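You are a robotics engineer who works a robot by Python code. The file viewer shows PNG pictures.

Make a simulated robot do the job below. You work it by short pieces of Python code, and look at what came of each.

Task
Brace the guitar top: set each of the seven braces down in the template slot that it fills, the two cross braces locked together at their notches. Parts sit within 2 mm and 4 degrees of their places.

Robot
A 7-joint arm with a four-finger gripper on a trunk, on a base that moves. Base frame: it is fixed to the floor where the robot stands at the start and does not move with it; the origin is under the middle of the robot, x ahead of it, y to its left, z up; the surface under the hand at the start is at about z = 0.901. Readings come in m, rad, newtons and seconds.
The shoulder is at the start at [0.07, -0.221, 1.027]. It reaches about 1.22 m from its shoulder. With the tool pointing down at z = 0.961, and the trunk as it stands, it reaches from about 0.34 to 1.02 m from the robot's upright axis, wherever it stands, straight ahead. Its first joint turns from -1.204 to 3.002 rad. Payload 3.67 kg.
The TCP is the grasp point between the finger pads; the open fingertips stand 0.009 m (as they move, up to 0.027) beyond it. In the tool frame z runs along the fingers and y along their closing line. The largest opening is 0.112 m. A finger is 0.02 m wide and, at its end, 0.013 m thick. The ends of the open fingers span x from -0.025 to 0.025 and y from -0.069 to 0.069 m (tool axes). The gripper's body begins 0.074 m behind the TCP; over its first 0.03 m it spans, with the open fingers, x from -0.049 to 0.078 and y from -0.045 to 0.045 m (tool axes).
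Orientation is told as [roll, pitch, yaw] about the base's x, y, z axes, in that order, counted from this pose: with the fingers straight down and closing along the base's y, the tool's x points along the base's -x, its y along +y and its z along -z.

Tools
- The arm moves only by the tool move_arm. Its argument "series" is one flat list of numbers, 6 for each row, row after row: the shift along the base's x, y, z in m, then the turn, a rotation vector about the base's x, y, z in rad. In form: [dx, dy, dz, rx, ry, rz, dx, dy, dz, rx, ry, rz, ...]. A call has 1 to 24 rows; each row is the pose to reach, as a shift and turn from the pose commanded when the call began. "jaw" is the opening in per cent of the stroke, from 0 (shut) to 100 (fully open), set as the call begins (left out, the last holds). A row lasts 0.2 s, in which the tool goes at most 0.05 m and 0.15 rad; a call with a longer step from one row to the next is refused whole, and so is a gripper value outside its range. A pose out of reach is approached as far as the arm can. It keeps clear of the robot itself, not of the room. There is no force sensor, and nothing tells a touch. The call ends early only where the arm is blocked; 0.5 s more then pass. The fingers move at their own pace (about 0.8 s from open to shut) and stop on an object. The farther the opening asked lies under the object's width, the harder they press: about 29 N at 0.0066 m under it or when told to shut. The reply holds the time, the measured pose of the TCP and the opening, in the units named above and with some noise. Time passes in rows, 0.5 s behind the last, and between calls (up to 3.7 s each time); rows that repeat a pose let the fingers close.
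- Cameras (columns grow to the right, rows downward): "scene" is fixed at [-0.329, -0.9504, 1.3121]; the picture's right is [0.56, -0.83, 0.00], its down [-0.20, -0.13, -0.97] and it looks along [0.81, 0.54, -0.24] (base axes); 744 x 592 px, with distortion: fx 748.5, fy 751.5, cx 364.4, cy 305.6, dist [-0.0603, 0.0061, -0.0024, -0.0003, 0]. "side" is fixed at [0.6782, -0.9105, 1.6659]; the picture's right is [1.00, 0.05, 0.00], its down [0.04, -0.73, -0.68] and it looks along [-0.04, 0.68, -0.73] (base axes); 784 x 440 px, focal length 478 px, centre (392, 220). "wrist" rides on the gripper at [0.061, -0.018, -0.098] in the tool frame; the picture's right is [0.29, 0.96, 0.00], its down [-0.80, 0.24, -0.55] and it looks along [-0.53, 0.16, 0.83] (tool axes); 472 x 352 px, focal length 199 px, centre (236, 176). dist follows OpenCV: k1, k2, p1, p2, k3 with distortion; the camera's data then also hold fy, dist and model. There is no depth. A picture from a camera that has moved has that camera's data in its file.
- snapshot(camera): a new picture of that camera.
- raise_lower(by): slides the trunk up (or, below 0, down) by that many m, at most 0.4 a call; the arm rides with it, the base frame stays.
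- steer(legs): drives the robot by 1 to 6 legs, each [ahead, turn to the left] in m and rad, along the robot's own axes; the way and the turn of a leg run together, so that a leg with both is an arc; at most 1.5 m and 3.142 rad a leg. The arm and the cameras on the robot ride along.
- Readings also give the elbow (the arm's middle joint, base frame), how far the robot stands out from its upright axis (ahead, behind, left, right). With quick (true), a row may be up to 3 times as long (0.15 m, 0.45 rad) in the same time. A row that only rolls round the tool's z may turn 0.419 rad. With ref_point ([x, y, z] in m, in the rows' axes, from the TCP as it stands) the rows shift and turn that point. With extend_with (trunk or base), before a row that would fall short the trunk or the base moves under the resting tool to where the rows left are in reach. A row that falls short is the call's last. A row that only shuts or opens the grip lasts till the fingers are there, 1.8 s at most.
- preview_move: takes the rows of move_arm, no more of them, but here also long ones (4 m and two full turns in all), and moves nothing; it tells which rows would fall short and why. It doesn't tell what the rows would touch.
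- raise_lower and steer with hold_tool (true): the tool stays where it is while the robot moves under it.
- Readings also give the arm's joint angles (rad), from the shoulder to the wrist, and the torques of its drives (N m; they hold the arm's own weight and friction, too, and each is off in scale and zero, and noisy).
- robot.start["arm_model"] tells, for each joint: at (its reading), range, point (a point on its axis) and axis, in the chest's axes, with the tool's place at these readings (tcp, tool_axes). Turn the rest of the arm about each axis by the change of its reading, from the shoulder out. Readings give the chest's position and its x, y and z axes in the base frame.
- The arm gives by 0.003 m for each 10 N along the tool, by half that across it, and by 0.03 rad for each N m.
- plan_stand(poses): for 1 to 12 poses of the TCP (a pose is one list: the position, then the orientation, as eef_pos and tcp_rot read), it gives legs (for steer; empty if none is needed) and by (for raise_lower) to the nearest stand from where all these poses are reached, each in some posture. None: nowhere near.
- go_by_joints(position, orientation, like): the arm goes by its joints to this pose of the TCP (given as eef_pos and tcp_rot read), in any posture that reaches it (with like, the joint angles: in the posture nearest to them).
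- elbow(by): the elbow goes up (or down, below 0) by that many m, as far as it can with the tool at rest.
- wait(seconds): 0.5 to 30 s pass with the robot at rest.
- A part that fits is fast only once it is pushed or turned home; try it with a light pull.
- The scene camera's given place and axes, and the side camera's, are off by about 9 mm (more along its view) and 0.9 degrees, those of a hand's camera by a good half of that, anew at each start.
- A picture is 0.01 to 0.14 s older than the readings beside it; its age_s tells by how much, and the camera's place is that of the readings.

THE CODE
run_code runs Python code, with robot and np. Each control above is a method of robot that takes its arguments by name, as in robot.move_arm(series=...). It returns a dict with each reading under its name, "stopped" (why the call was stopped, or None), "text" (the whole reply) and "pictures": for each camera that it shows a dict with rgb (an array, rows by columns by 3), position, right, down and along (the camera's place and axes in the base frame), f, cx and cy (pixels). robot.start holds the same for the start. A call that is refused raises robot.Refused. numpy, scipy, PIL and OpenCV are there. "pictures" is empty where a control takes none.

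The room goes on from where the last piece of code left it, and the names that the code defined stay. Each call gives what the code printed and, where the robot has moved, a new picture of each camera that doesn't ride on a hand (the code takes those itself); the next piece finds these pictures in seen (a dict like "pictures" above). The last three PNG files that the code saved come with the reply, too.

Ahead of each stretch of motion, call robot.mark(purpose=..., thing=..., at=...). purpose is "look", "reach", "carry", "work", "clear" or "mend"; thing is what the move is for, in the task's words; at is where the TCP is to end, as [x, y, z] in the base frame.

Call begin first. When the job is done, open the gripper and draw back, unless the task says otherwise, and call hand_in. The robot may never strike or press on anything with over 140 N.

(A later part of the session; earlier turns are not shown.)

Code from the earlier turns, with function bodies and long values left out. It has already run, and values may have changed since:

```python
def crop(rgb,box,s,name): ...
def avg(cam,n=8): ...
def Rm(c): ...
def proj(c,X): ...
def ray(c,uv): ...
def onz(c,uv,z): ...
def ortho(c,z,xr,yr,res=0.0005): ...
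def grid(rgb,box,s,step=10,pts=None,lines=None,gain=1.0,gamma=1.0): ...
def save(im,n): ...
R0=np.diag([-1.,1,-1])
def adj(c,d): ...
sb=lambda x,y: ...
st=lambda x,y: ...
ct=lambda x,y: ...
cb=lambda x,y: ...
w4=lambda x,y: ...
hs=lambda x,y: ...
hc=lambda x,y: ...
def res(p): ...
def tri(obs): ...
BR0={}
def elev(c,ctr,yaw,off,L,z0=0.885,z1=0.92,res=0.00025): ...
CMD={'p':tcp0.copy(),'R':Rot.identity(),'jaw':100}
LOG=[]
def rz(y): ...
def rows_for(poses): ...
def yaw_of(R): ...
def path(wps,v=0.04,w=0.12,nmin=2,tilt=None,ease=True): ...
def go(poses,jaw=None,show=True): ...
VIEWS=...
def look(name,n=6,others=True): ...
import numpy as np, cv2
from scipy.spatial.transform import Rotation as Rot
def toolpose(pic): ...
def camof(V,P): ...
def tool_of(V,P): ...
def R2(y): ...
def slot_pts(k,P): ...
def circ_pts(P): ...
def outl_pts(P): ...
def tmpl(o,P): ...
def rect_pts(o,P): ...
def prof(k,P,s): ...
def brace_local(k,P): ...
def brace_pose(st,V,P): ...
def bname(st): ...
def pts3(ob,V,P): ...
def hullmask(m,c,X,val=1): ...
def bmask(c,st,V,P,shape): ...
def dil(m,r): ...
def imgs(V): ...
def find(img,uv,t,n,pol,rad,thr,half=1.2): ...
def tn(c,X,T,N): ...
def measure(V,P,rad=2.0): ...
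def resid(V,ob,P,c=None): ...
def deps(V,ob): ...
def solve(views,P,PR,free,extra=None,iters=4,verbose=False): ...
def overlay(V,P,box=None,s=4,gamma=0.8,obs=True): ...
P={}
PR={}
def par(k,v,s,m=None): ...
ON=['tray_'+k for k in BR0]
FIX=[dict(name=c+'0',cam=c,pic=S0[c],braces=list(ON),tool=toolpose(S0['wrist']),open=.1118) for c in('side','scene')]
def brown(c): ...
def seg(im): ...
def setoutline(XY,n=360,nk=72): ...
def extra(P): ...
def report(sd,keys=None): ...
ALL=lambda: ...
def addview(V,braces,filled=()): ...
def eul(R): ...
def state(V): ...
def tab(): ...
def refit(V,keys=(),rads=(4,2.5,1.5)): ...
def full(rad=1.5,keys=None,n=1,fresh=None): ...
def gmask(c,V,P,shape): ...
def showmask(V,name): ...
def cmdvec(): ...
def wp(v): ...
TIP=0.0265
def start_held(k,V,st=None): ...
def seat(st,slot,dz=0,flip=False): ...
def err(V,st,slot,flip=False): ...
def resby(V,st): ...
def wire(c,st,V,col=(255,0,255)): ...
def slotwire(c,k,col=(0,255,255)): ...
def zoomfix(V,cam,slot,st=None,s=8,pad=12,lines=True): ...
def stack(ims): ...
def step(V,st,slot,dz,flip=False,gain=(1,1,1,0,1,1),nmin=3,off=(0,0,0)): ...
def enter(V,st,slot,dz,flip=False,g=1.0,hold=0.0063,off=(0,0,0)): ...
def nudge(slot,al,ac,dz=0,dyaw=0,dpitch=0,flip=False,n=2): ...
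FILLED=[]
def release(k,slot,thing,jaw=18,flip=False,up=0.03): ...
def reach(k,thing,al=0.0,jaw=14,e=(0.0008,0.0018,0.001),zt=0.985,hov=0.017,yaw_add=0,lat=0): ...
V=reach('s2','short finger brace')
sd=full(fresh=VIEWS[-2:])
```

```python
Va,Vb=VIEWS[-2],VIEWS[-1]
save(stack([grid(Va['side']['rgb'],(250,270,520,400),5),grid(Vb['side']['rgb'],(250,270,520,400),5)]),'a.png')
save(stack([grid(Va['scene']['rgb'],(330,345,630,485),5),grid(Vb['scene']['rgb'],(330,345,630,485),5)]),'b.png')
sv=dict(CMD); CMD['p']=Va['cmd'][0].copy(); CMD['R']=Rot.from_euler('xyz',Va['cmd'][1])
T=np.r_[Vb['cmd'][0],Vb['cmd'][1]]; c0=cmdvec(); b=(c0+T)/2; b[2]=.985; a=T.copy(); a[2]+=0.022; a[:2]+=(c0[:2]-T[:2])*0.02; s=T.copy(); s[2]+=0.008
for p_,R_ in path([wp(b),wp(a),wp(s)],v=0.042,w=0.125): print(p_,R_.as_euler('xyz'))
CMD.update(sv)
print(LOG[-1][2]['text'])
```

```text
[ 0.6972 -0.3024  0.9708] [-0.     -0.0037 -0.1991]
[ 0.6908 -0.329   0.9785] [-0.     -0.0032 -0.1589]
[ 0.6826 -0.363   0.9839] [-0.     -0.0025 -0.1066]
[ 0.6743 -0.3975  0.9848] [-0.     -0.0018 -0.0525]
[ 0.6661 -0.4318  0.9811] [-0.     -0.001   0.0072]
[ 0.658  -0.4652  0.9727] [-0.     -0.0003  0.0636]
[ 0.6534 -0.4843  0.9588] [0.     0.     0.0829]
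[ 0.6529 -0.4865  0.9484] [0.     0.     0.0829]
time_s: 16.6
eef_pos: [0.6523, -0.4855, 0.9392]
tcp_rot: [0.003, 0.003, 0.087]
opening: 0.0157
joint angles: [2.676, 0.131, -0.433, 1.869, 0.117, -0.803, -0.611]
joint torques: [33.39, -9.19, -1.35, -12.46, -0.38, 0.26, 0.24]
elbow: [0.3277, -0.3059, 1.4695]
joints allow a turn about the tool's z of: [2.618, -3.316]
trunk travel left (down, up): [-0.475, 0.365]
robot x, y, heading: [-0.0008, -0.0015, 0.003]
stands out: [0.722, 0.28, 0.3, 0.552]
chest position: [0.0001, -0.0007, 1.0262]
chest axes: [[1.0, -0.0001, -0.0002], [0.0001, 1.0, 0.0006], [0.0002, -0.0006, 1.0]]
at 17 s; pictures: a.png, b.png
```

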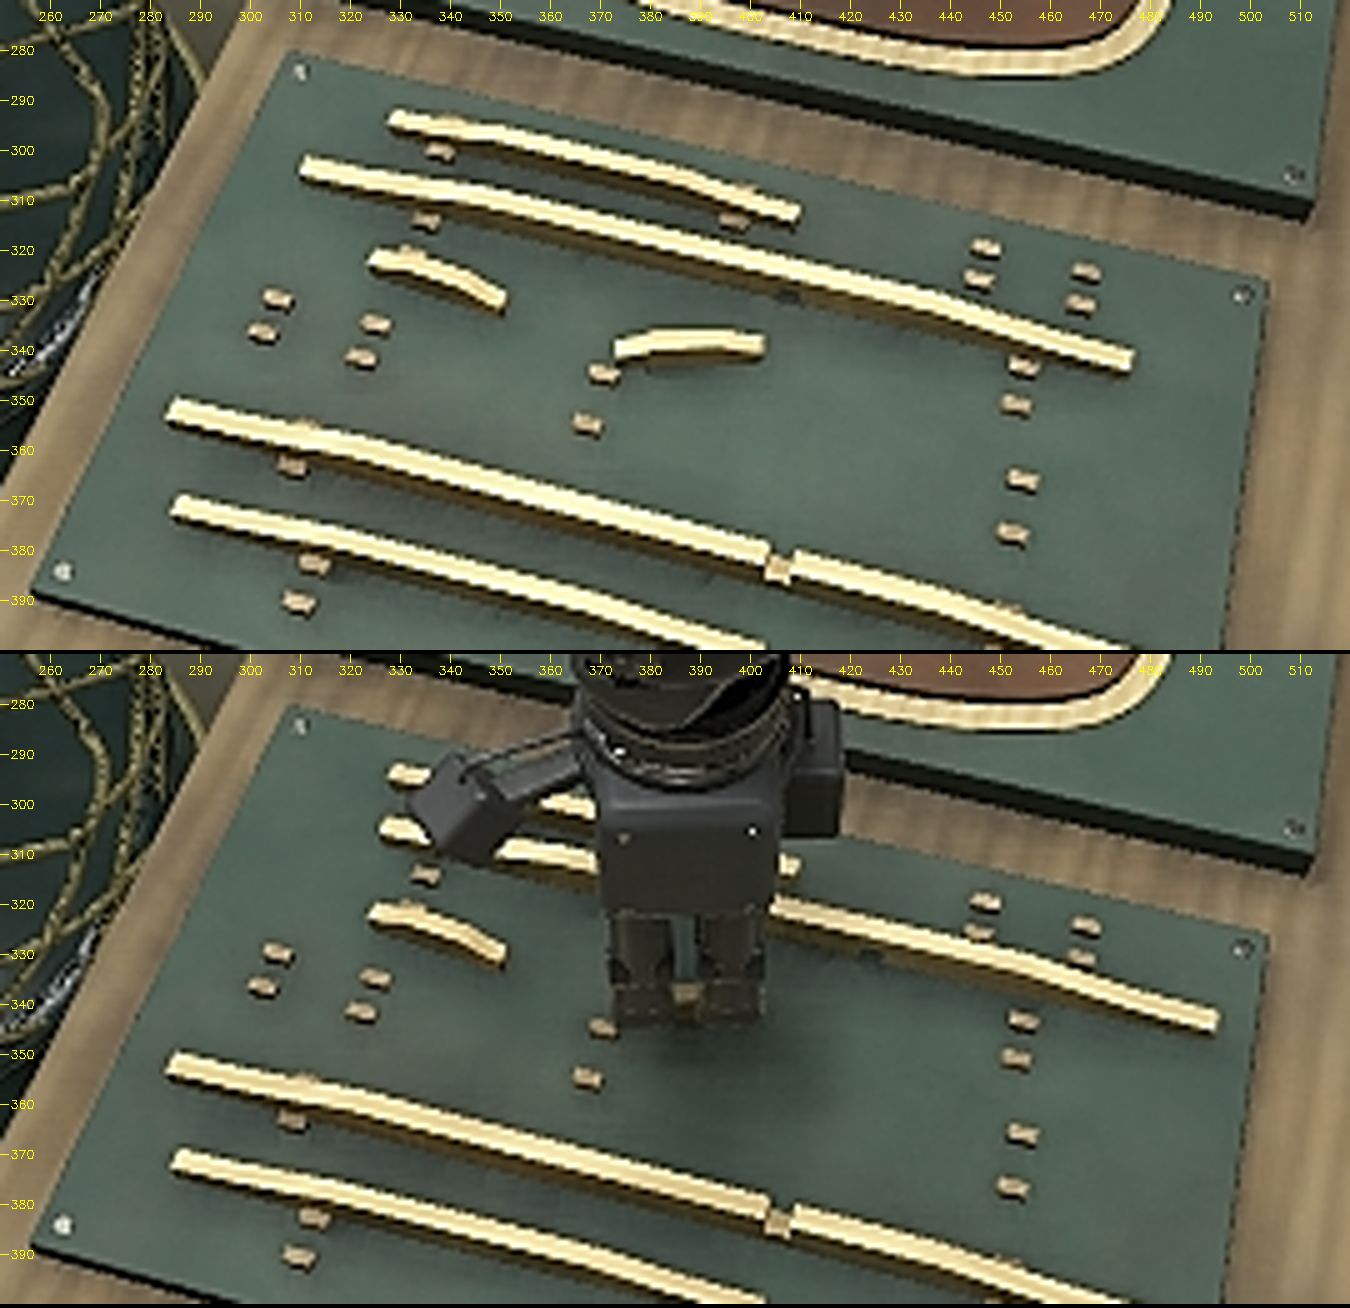

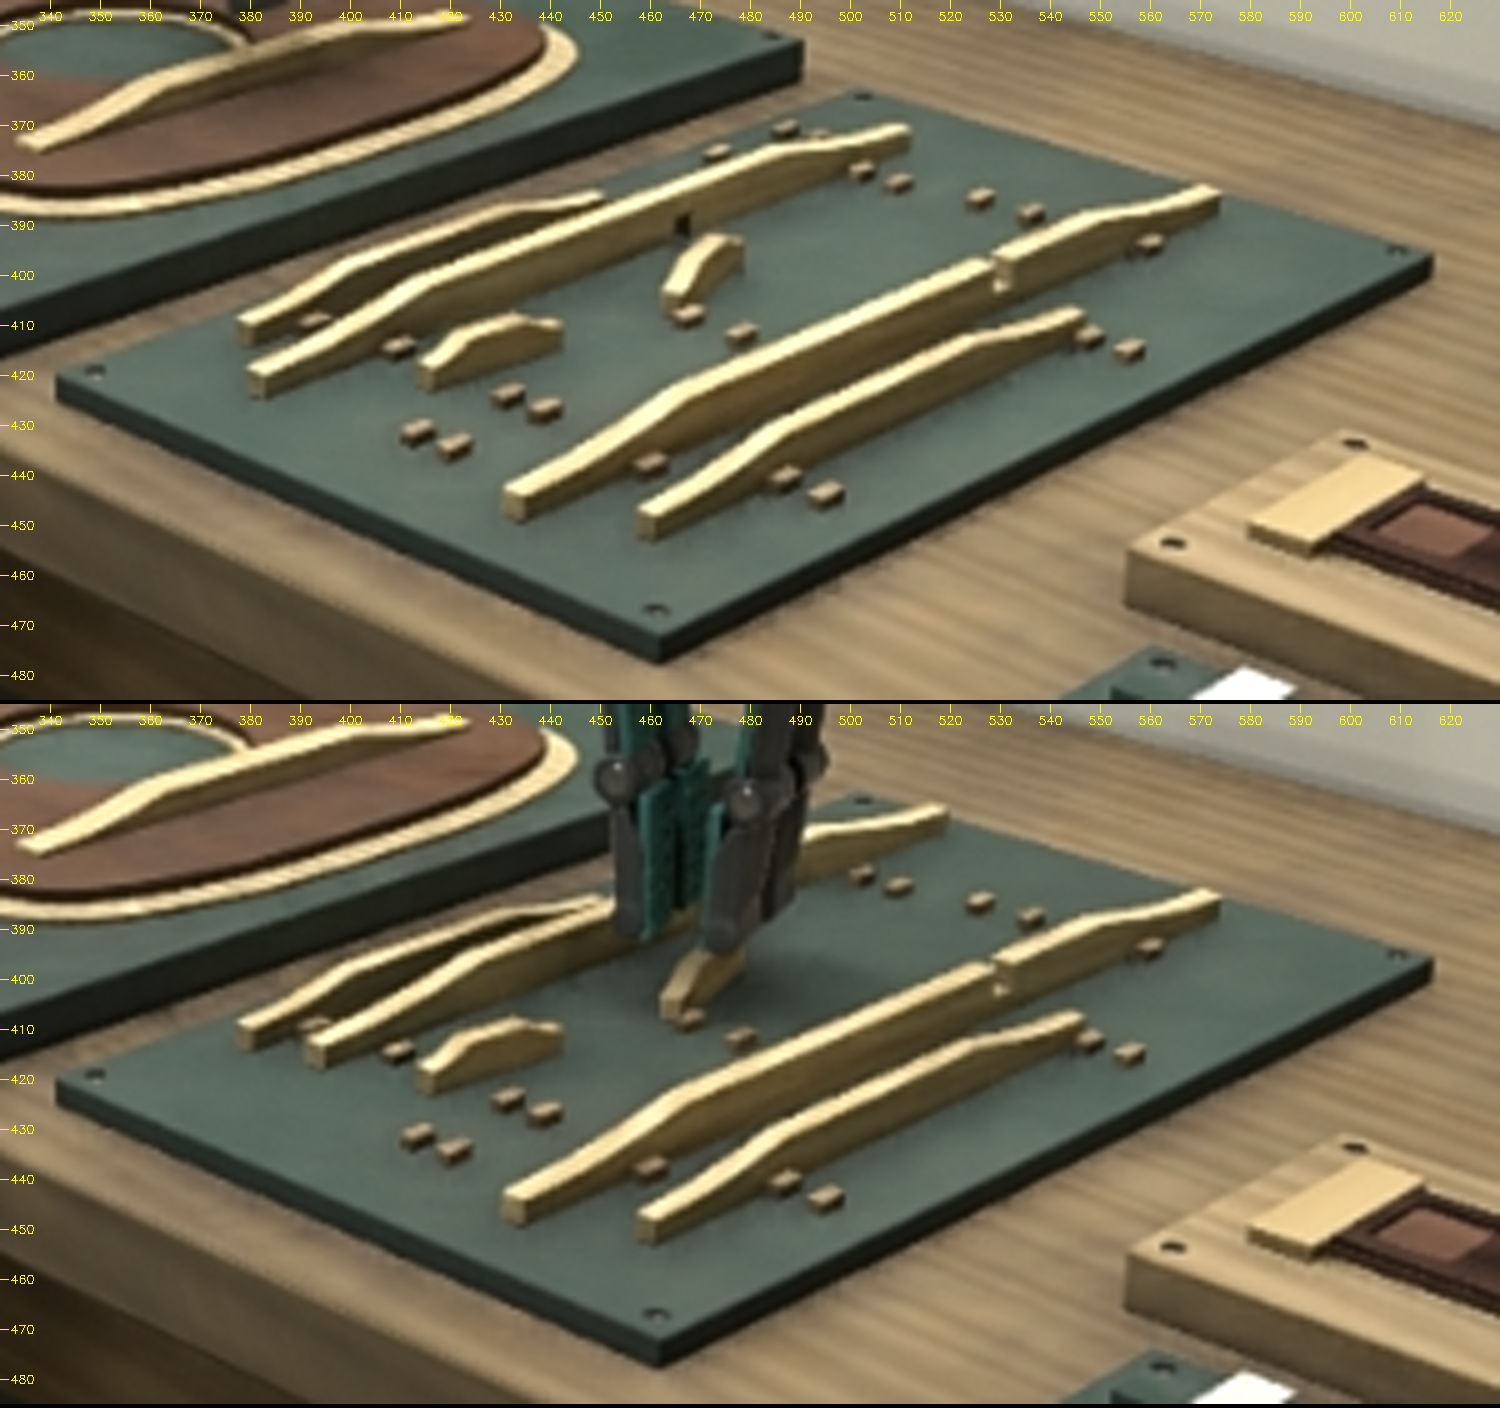

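```python
c1=adj(Vb['side'],P['cam_side']); c2=adj(Vb['scene'],P['cam_scene'])
X0,r0=tri([(c1,st(381,827-654)),(c2,ct(314,1042-704))]); X1,r1=tri([(c1,st(1217,1020-654)),(c2,ct(938,807-704))]); print(X0,X1,r0,r1)
dd=X1-X0
par('tray_B_2',[*((X0+X1)/2)[:2],np.arctan2(dd[1],dd[0])],[.01,.01,.1])
ON[ON.index('tray_B')]='tray_B_2'; Vb['braces']=list(ON)
TR={k:'tray_'+k for k in BR0}; TR['B']='tray_B_2'
def addfix(V,which=('side','scene')):
    out=[]
    for c in which:
        F=dict(name=c+'_'+V['name'],cam=c,pic=V[c],braces=[b for b in V['braces'] if not b.startswith('held')],filled=list(V['filled']),tool=tool_of(V,P),open=V['open'])
        p,R=F['tool']; cc=adj(V[c],P['cam_'+c]); m=np.zeros(V[c]['rgb'].shape[:2],np.uint8)
        el=np.array([l for l in LOG if abs(l[2]['time_s']-V.get('t',LOG[-1][2]['time_s']))<1e-6][-1][2]['elbow']); wr=p+R@[0,0,-.22]
        cube=np.array([[a,b,c_] for a in(-1,1) for b in(-1,1) for c_ in(-1,1)])*0.06
        hullmask(m,cc,np.r_[el+cube,wr+cube]); F['mask']=m; FIX.append(F); out.append(F)
    return out
fx=addfix(Vb)
for rad in(4,2.5,1.5):
    for V_ in [Vb]+fx: measure(V_,P,rad)
    sd=solve([Vb]+fx,P,PR,['tray_B_2','v_'+Vb['name']])
report(sd); print(P['tray_B'],[(V_['n'],V_['rms']) for V_ in [Vb]+fx])
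def rel(a,b):
    qa,qb=P[TR[a]],P[TR[b]]; dd=R2(qa[2])[:2,:2].T@(qb[:2]-qa[:2]); return dd,qb[2]-qa[2]
print('B from M',rel('M','B'),'M from B',rel('B','M'),'B from s2',rel('s2','B'),'B from s1',rel('s1','B'),'L from A',rel('A','L'))
save(overlay(Vb,P),'a.png')
```

```text
[ 0.5346 -0.4182  0.8988] [ 0.8399 -0.4829  0.8986] [array([-0. , -0.2]), array([0.2, 0.2])] [array([-0. , -0.1]), array([0.1, 0. ])]
tray_B_2 [ 0.6876 -0.4506 -0.2132] +- [0.51 0.12 0.49]
v_s2_hov [ 0.001   0.0011 -0.0003  0.0002 -0.     -0.001 ] +- [0.06 0.03 0.03 0.22 0.39 0.21]
[ 0.6578 -0.4497 -0.2128] [(597, 0.5331035087399904), (666, 0.22182594784929005), (1289, 0.293350936743652)]
B from M (array([ 0.0814, -0.0223]), np.float64(0.006816269516259327)) M from B (array([-0.0813,  0.0229]), np.float64(-0.006816269516259327)) B from s2 (array([0.0366, 0.0312]), np.float64(-0.2962433427782407)) B from s1 (array([0.1171, 0.0483]), np.float64(0.08829499543053337)) L from A (array([-0.053 , -0.0306]), np.float64(0.015203046827844763))
at 17 s; pictures: a.png
```

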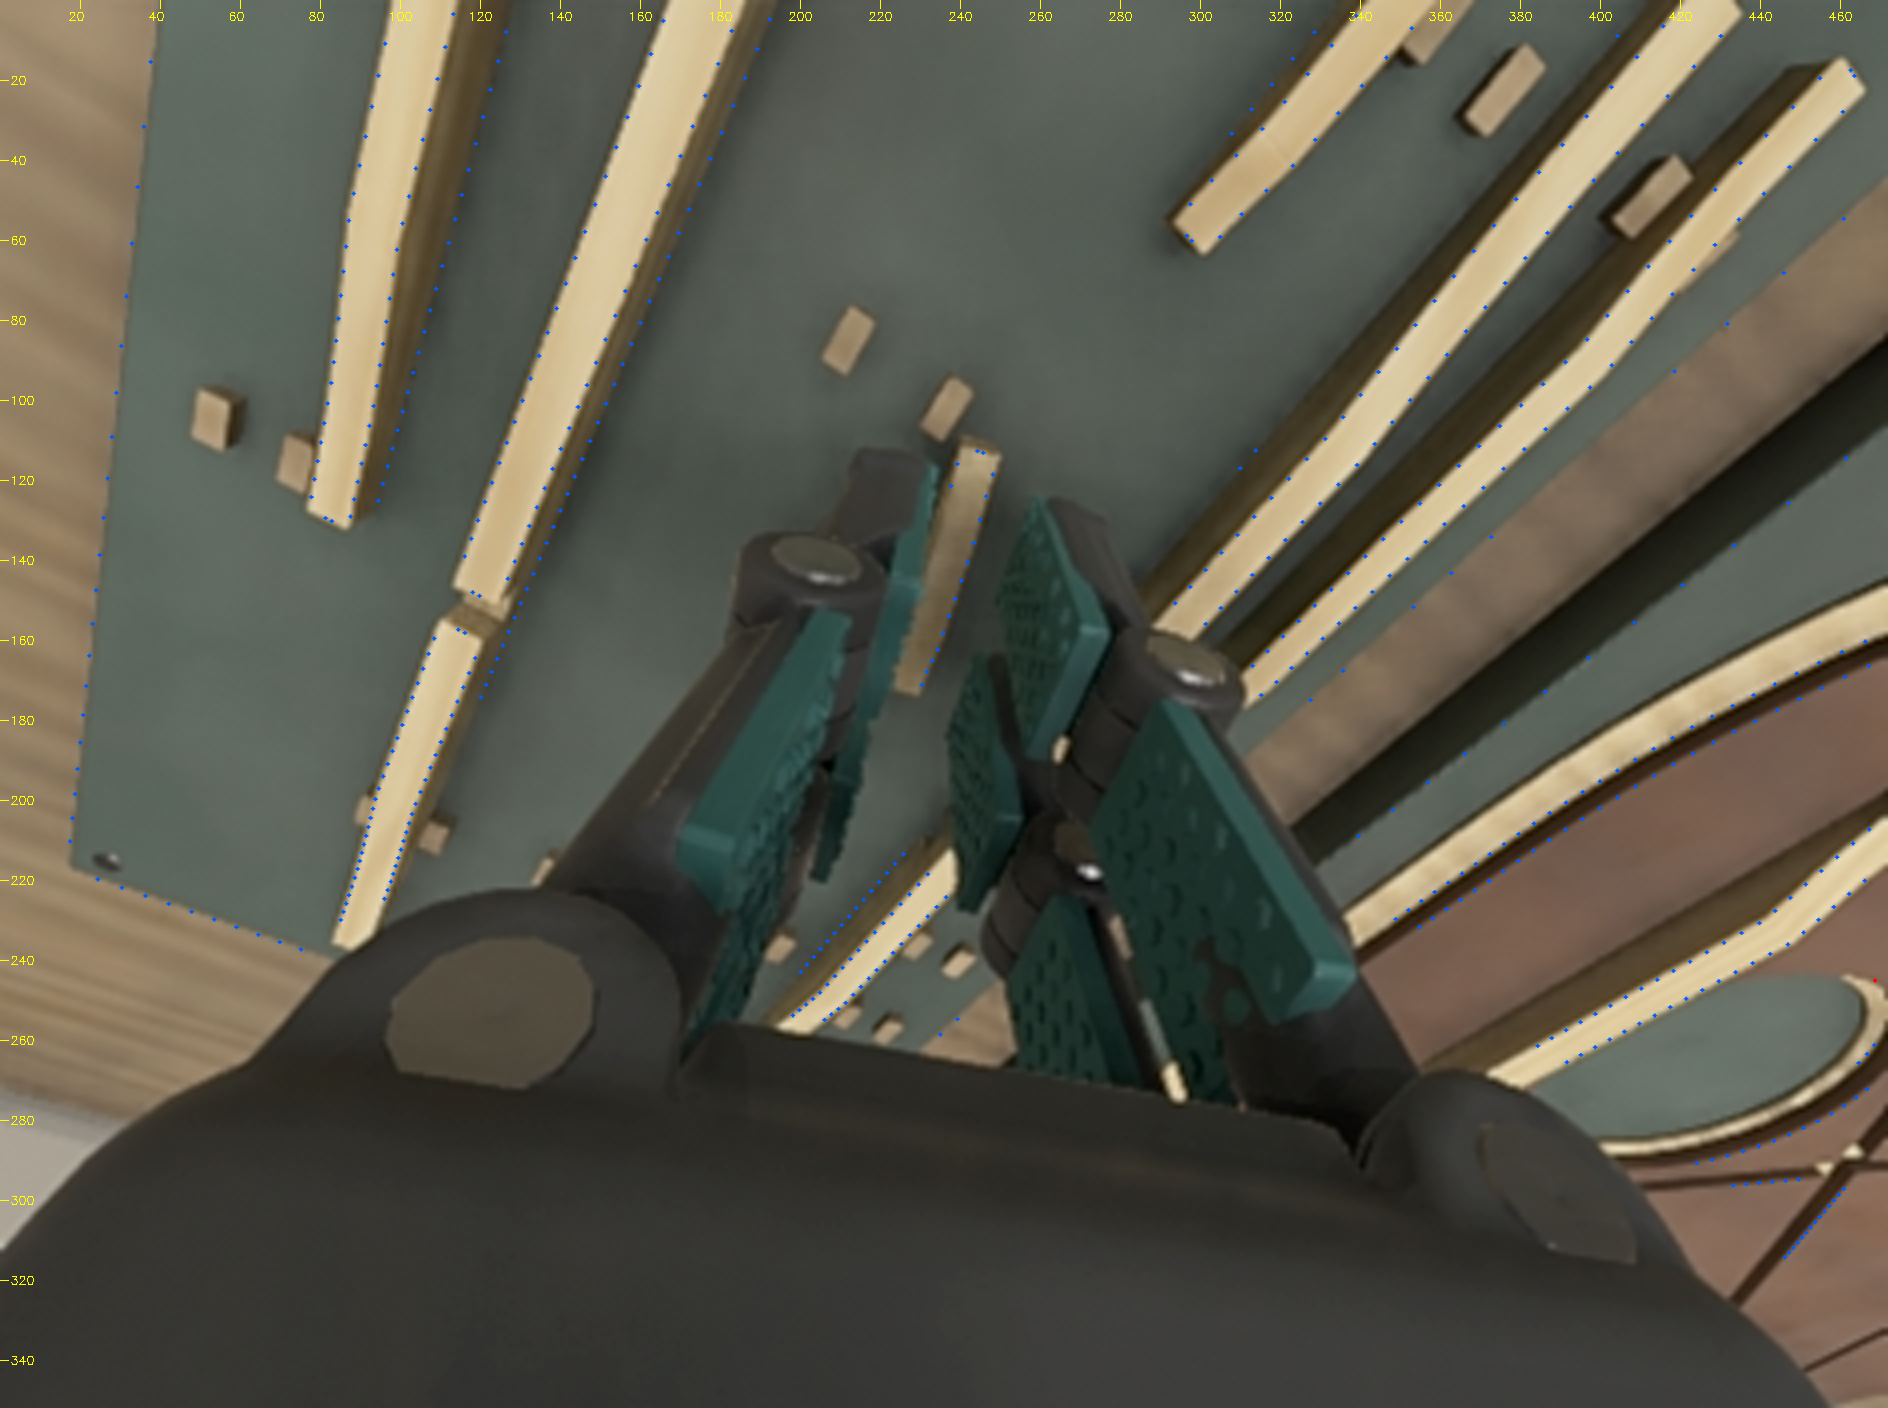

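```python
def descend(V,k,al=0.0,lat=0.0,h=0.0075,ez=0.0005,yaw_add=0):
    q=P[TR[k]]; ctr=np.r_[q[:2],0]+R2(q[2])@[al,lat,0]
    T=np.array([ctr[0],ctr[1],P['z'][3]+h+TIP-ez,0,0,q[2]+yaw_add]); e=T-state(V); e[3:5]*=0.5; print('step',np.round(e*1e3,1))
    c0=cmdvec(); a=c0+e; rows=[]
    for fl,fz in((0.7,0.2),(1,0.5),(1,0.82),(1,1)):
        x=c0+e*fl; x[2]=c0[2]+e[2]*fz; rows.append((x[:3],Rot.from_euler('xyz',x[3:])))
    r=go(rows); V=look(k+'_down'); addview(V,ON,FILLED); refit(V); s=state(V)
    print('off target (along,across,z,roll,pitch,yaw)',np.round(np.r_[R2(q[2]).T@(s-T)[:3],(s-T)[3:]]*1e3,2)); return V
def start_held(k,V,st=None,yaw_add=0):
    st=st or 'held_'+k; p,R=tool_of(V,P); q=P[TR[k]]
    t=R.T@(np.r_[q[:2],P['z'][3]]-p); e=Rot.from_matrix(R0@R.T@R2(q[2])).as_euler('xyz'); print('as it lay',np.r_[t,e])
    t[1]=0.0002; e[0]=0; e[2]=-0.002
    par(st,np.r_[t,e],[.0004,.0005,.0003,.008,.002,.004]); V['braces'].append(st); return st
def grip(k,jaw=0):
    r=go([(CMD['p'].copy(),CMD['R'])],jaw=jaw); ON.remove(TR[k])
    V=look(k+'_grip'); addview(V,ON,FILLED); refit(V); st=start_held(k,V); sd=refit(V,[st],rads=(2,1.5)); report(sd,[st]); return V
def reach(k,thing,al=0.0,jaw=14,e=(0.0,0.0018,0.001),zt=0.985,hov=0.017,yaw_add=0,lat=0):
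    q=P[TR[k]]; ctr=np.r_[q[:2],0]+R2(q[2])@[al,lat,0]; zg=P['z'][3]+0.0075+TIP
    robot.mark(purpose='reach',thing=thing,at=[float(ctr[0]),float(ctr[1]),float(zg)])
    T=np.array([ctr[0]-e[0],ctr[1]-e[1],zg+hov-e[2],0,0,q[2]+yaw_add]); c0=cmdvec(); b=(c0+T)/2; b[2]=max(zt,c0[2]); a=T.copy(); a[2]+=0.022; a[:2]+=(c0[:2]-T[:2])*0.02; s=T.copy(); s[2]+=0.008
    ps=path([wp(b),wp(a),wp(s)],v=0.042,w=0.125)
    ps+=[(T[:3]+[0,0,h],rz(T[5])) for h in(0.004,0.0)]
    r=go(ps,jaw=jaw)
    V=look(k+'_hov'); addview(V,ON,FILLED); refit(V); print('state-cmd',state(V)-cmdvec()); check(V); return V
def check(V):
    print({ob_:(sum(len(o['i']) for o in V['obs'] if o['o']==ob_)) for ob_ in V['braces']})
V=descend(Vb,'s2'); showmask(V,'a.png')
```

```text
step [  1.7   0.2 -17.5  -2.1  -1.5  -2.9]
t 17.8 cmd [ 0.6546 -0.4863  0.9229] [-0.0021 -0.0015  0.0799] read [0.6536, -0.4841, 0.9226] [-0.005, -0.002, 0.077] open 0.0157 
  q [2.655, 0.134, -0.426, 1.88, 0.122, -0.764, -0.602] tq [34.75, -9.62, -1.94, -12.15, -0.42, 0.32, 0.2]
s2_down 514 0.68
off target (along,across,z,roll,pitch,yaw) [ 0.66  1.49  0.5  -3.27 -0.67 -5.75]
at 18 s; pictures: scene, side, a.png
```

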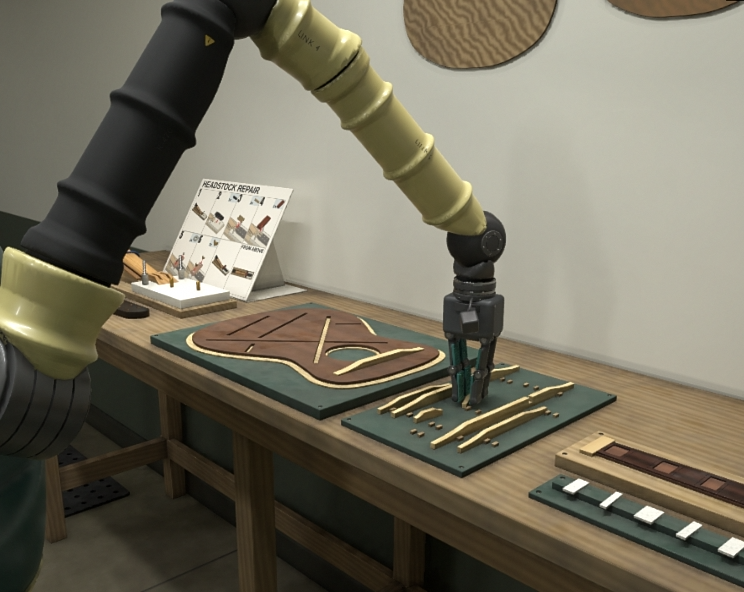

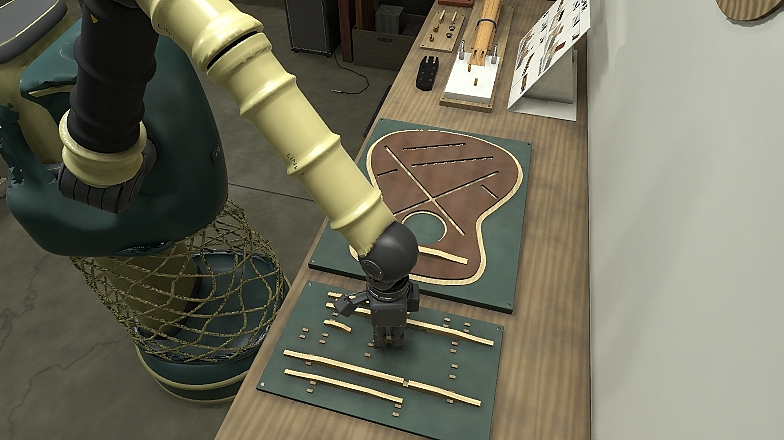

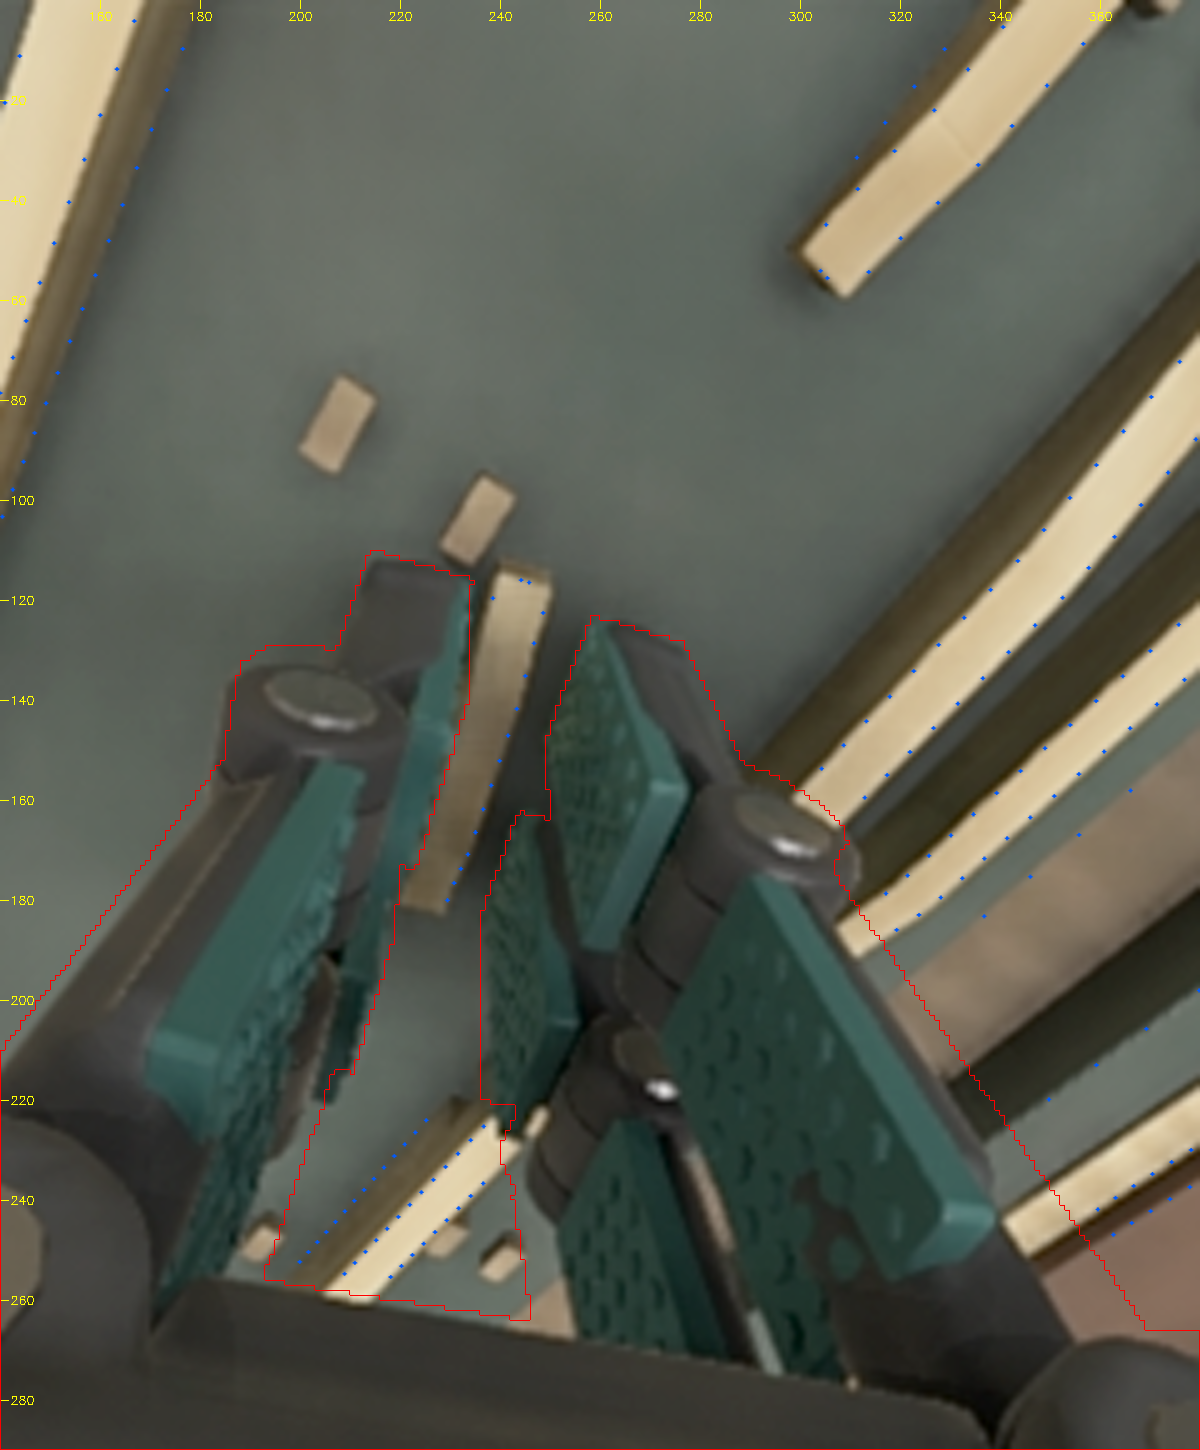

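```python
V=grip('s2',jaw=1); print(state(V)-state(VIEWS[-2])); showmask(V,'a.png'); resby(V,'held_s2')
```

```text
t 18.4 cmd [ 0.6546 -0.4863  0.9229] [-0.0021 -0.0015  0.0799] read [0.6542, -0.4849, 0.9232] [-0.005, -0.002, 0.077] open 0.0074 
  q [2.653, 0.134, -0.426, 1.878, 0.122, -0.764, -0.604] tq [33.89, -8.79, -1.78, -12.0, -0.39, 0.28, 0.27]
s2_grip 494 0.63
as it lay [ 0.0006 -0.0008  0.0339  0.0029  0.001   0.0056]
s2_grip 496 0.64
held_s2 [ 0.0006  0.0002  0.0339 -0.      0.001  -0.002 ] +- [0.15 0.5  0.29 8.   1.99 4.  ]
[-0.0001 -0.0006 -0.0001  0.0004 -0.0004  0.0001]
s2_grip -26/-1:0.11 -26/1:-0.13
at 18 s; pictures: scene, side, a.png
```

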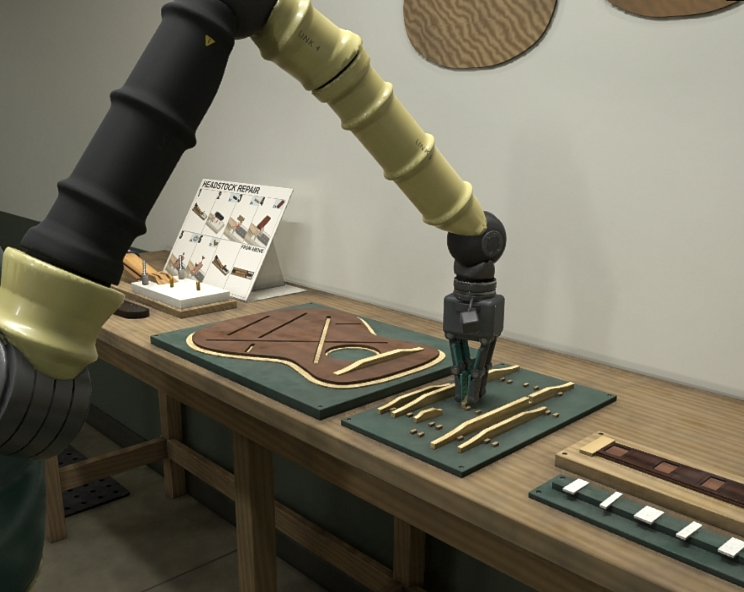

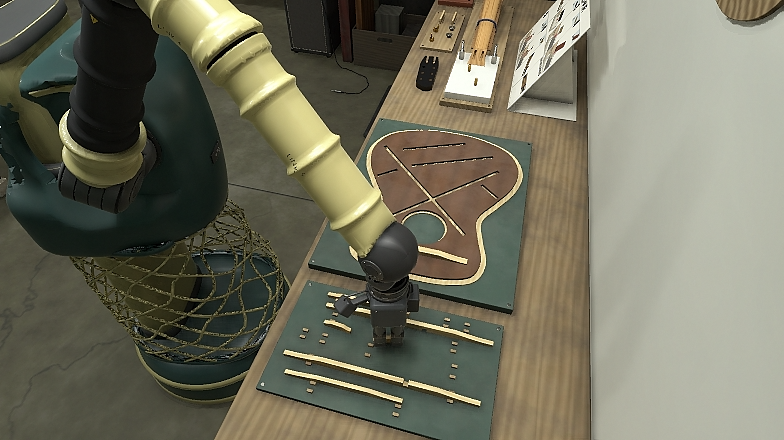

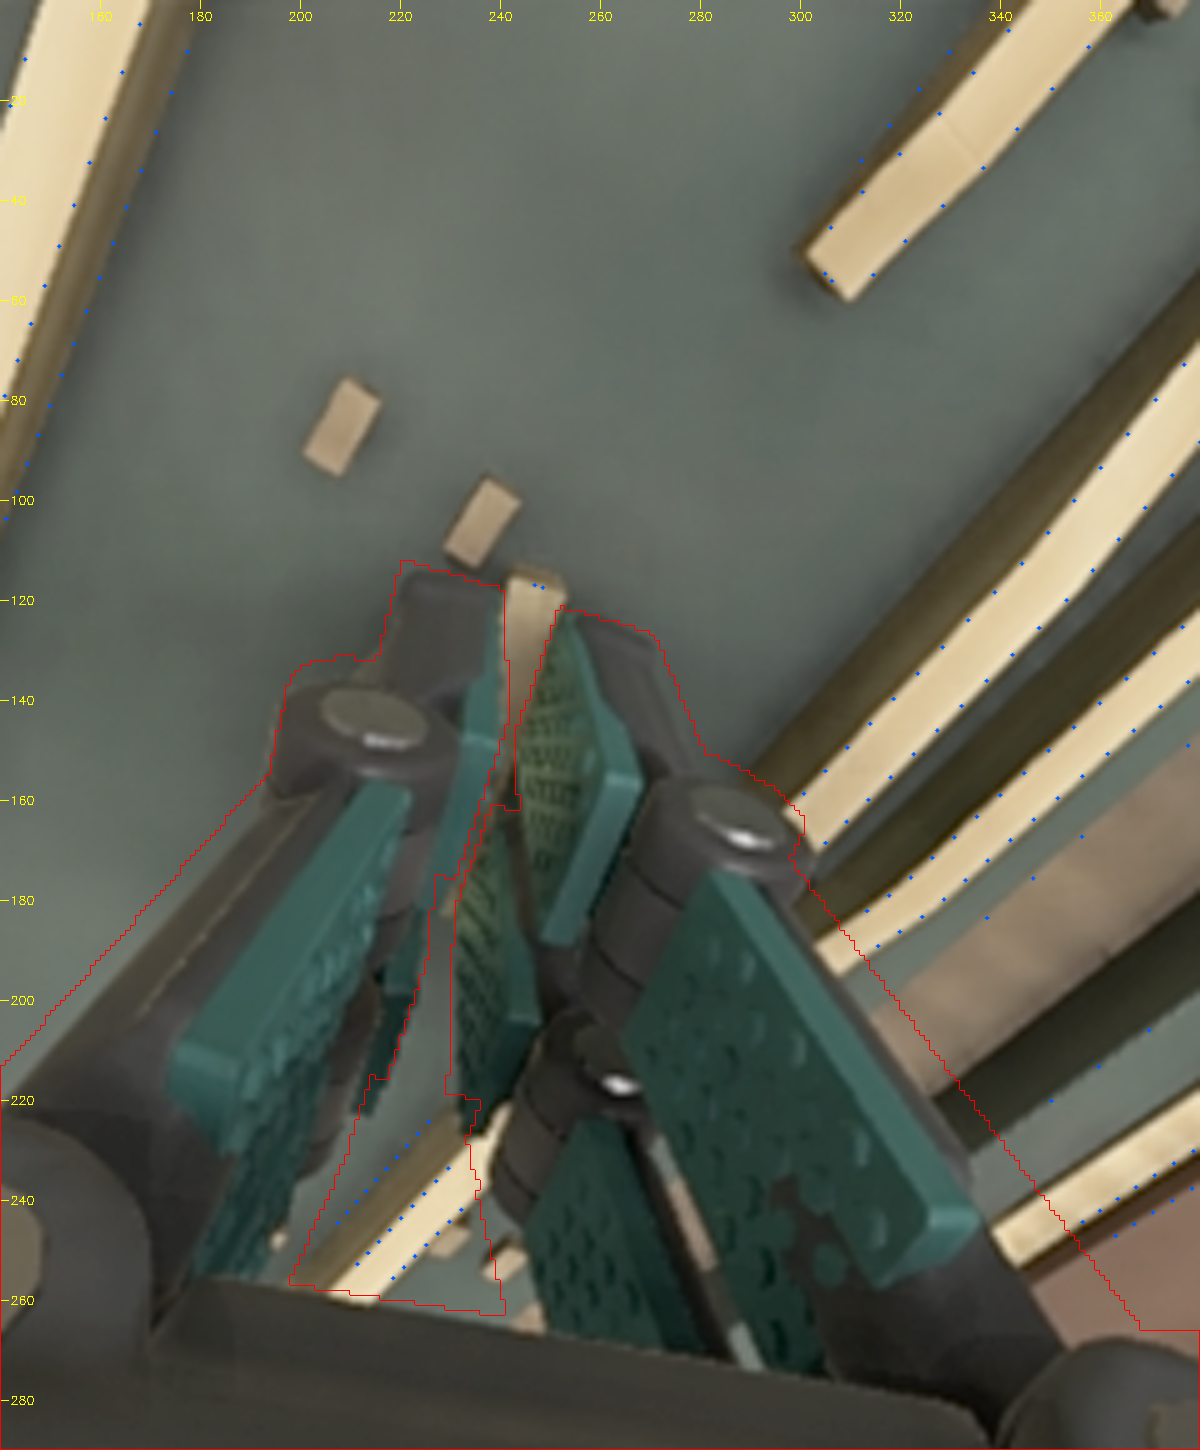

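```python
def seat(st,slot,dz=0,flip=False,al=0,ac=0,tilt=0,roll=0):
    """tool pose that puts the held brace's bottom middle dz above the slot's floor; tilt>0: far end low"""
    s=P['slot_'+slot]; q=P[st]; Rs=R2(s[2]-(np.pi if flip else 0)); Rb=Rs@Rot.from_euler('xyz',[roll,tilt,0]).as_matrix()
    e=q[3:].copy(); e[0]=0
    R=Rb@(R0@Rot.from_euler('xyz',e).as_matrix()).T
    return np.r_[np.r_[s[:2],P['z'][1]+dz]+Rs@[al,ac,0]-R@q[:3],eul(R)]
T=seat('held_s2','F',0.017,al=-.001,tilt=0.03); print(T)
robot.mark(purpose='carry',thing='short finger brace',at=[float(x) for x in seat('held_s2','F')[:3]])
c0=cmdvec(); a=c0.copy(); a[2]+=0.028; a[1]+=.003
w_=T.copy(); w_[:2]+=(c0[:2]-T[:2])*0.11; w_[2]=0.975; w_[5]-=0.03
b=(c0+w_)/2; b[2]=0.99
r=go(path([wp(a),wp(b),wp(w_)],v=0.042))
V=look('s2_way'); addview(V,ON+['held_s2'],FILLED); refit(V); check(V)
sd=full(fresh=VIEWS[-3:],rad=2.5); sd=full(fresh=VIEWS[-3:]); report(sd,['z','slot_F','slot_M','slot_L','slot_XA','held_s2','sh_s2']); print(state(V)-cmdvec())
save(overlay(V,P),'a.png')
```

```text
[ 0.6306 -0.0511  0.9521  0.0001  0.029   0.4833]
t 22.2 cmd [ 0.6332 -0.0989  0.975 ] [0.0001 0.029  0.4533] read [0.6312, -0.1023, 0.9756] [0.0, 0.024, 0.454] open 0.0074 
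  q [2.826, -0.187, 0.119, 1.997, 0.18, -0.836, -0.405] tq [29.41, 10.2, -2.78, -12.39, -0.43, 0.21, 0.24]
s2_way 403 0.84
{'tray_M': 0, 'tray_B_2': 0, 'tray_s1': 0, 'tray_A': 0, 'tray_L': 0, 'set_W': 0, 'held_s2': 2}
[('start', 1256, 0.56), ('W_way', 1134, 0.69), ('W_hov', 524, 0.5), ('W_down', 444, 0.51), ('W_grip', 419, 0.49), ('W_over', 603, 0.56), ('W_low', 555, 0.64), ('W_in', 551, 0.67), ('W_in2', 542, 0.69), ('W_in3', 536, 0.72), ('W_seat', 524, 0.78), ('W_off', 720, 0.48), ('s2_hov', 597, 0.49), ('s2_down', 514, 0.61), ('s2_grip', 496, 0.53), ('s2_way', 403, 0.67), ('side0', 1425, 0.19), ('scene0', 1498, 0.3), ('side_s2_hov', 666, 0.2), ('scene_s2_hov', 1289, 0.29)]
[('start', 1256, 0.56), ('W_way', 1134, 0.69), ('W_hov', 524, 0.5), ('W_down', 444, 0.52), ('W_grip', 419, 0.48), ('W_over', 603, 0.56), ('W_low', 555, 0.64), ('W_in', 551, 0.68), ('W_in2', 542, 0.69), ('W_in3', 536, 0.72), ('W_seat', 524, 0.79), ('W_off', 720, 0.49), ('s2_hov', 597, 0.49), ('s2_down', 515, 0.61), ('s2_grip', 497, 0.53), ('s2_way', 415, 0.64), ('side0', 1425, 0.19), ('scene0', 1498, 0.3), ('side_s2_hov', 666, 0.2), ('scene_s2_hov', 1289, 0.29)]
z [0.9067 0.9012 0.8978 0.8899] +- [0.35 0.35 0.35 0.35]
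slot_F [ 0.6298 -0.0507  0.4817  0.0524  0.0079] +- [1.11 0.69 6.21 1.89 0.2 ]
slot_M [0.7432 0.0553 0.1966 0.1598 0.0089] +- [1.29 1.22 7.32 1.98 2.  ]
slot_L [ 0.787  -0.0007  0.2032  0.2029  0.0081] +- [1.47 0.53 2.34 2.11 0.2 ]
slot_XA [ 0.7106 -0.094  -1.0052  0.3426  0.0089] +- [0.54 0.8  1.13 1.52 0.09]
held_s2 [ 0.0006  0.0002  0.0339 -0.      0.001  -0.002 ] +- [0.23 0.5  0.3  8.   2.   4.  ]
sh_s2 [0.052  0.0066 0.0139 0.0085 0.0148] +- [0.28 0.05 0.15 0.19 0.38]
[-0.0009 -0.0049  0.0009  0.0003 -0.0038  0.0009]
at 22 s; pictures: scene, side, a.png
```

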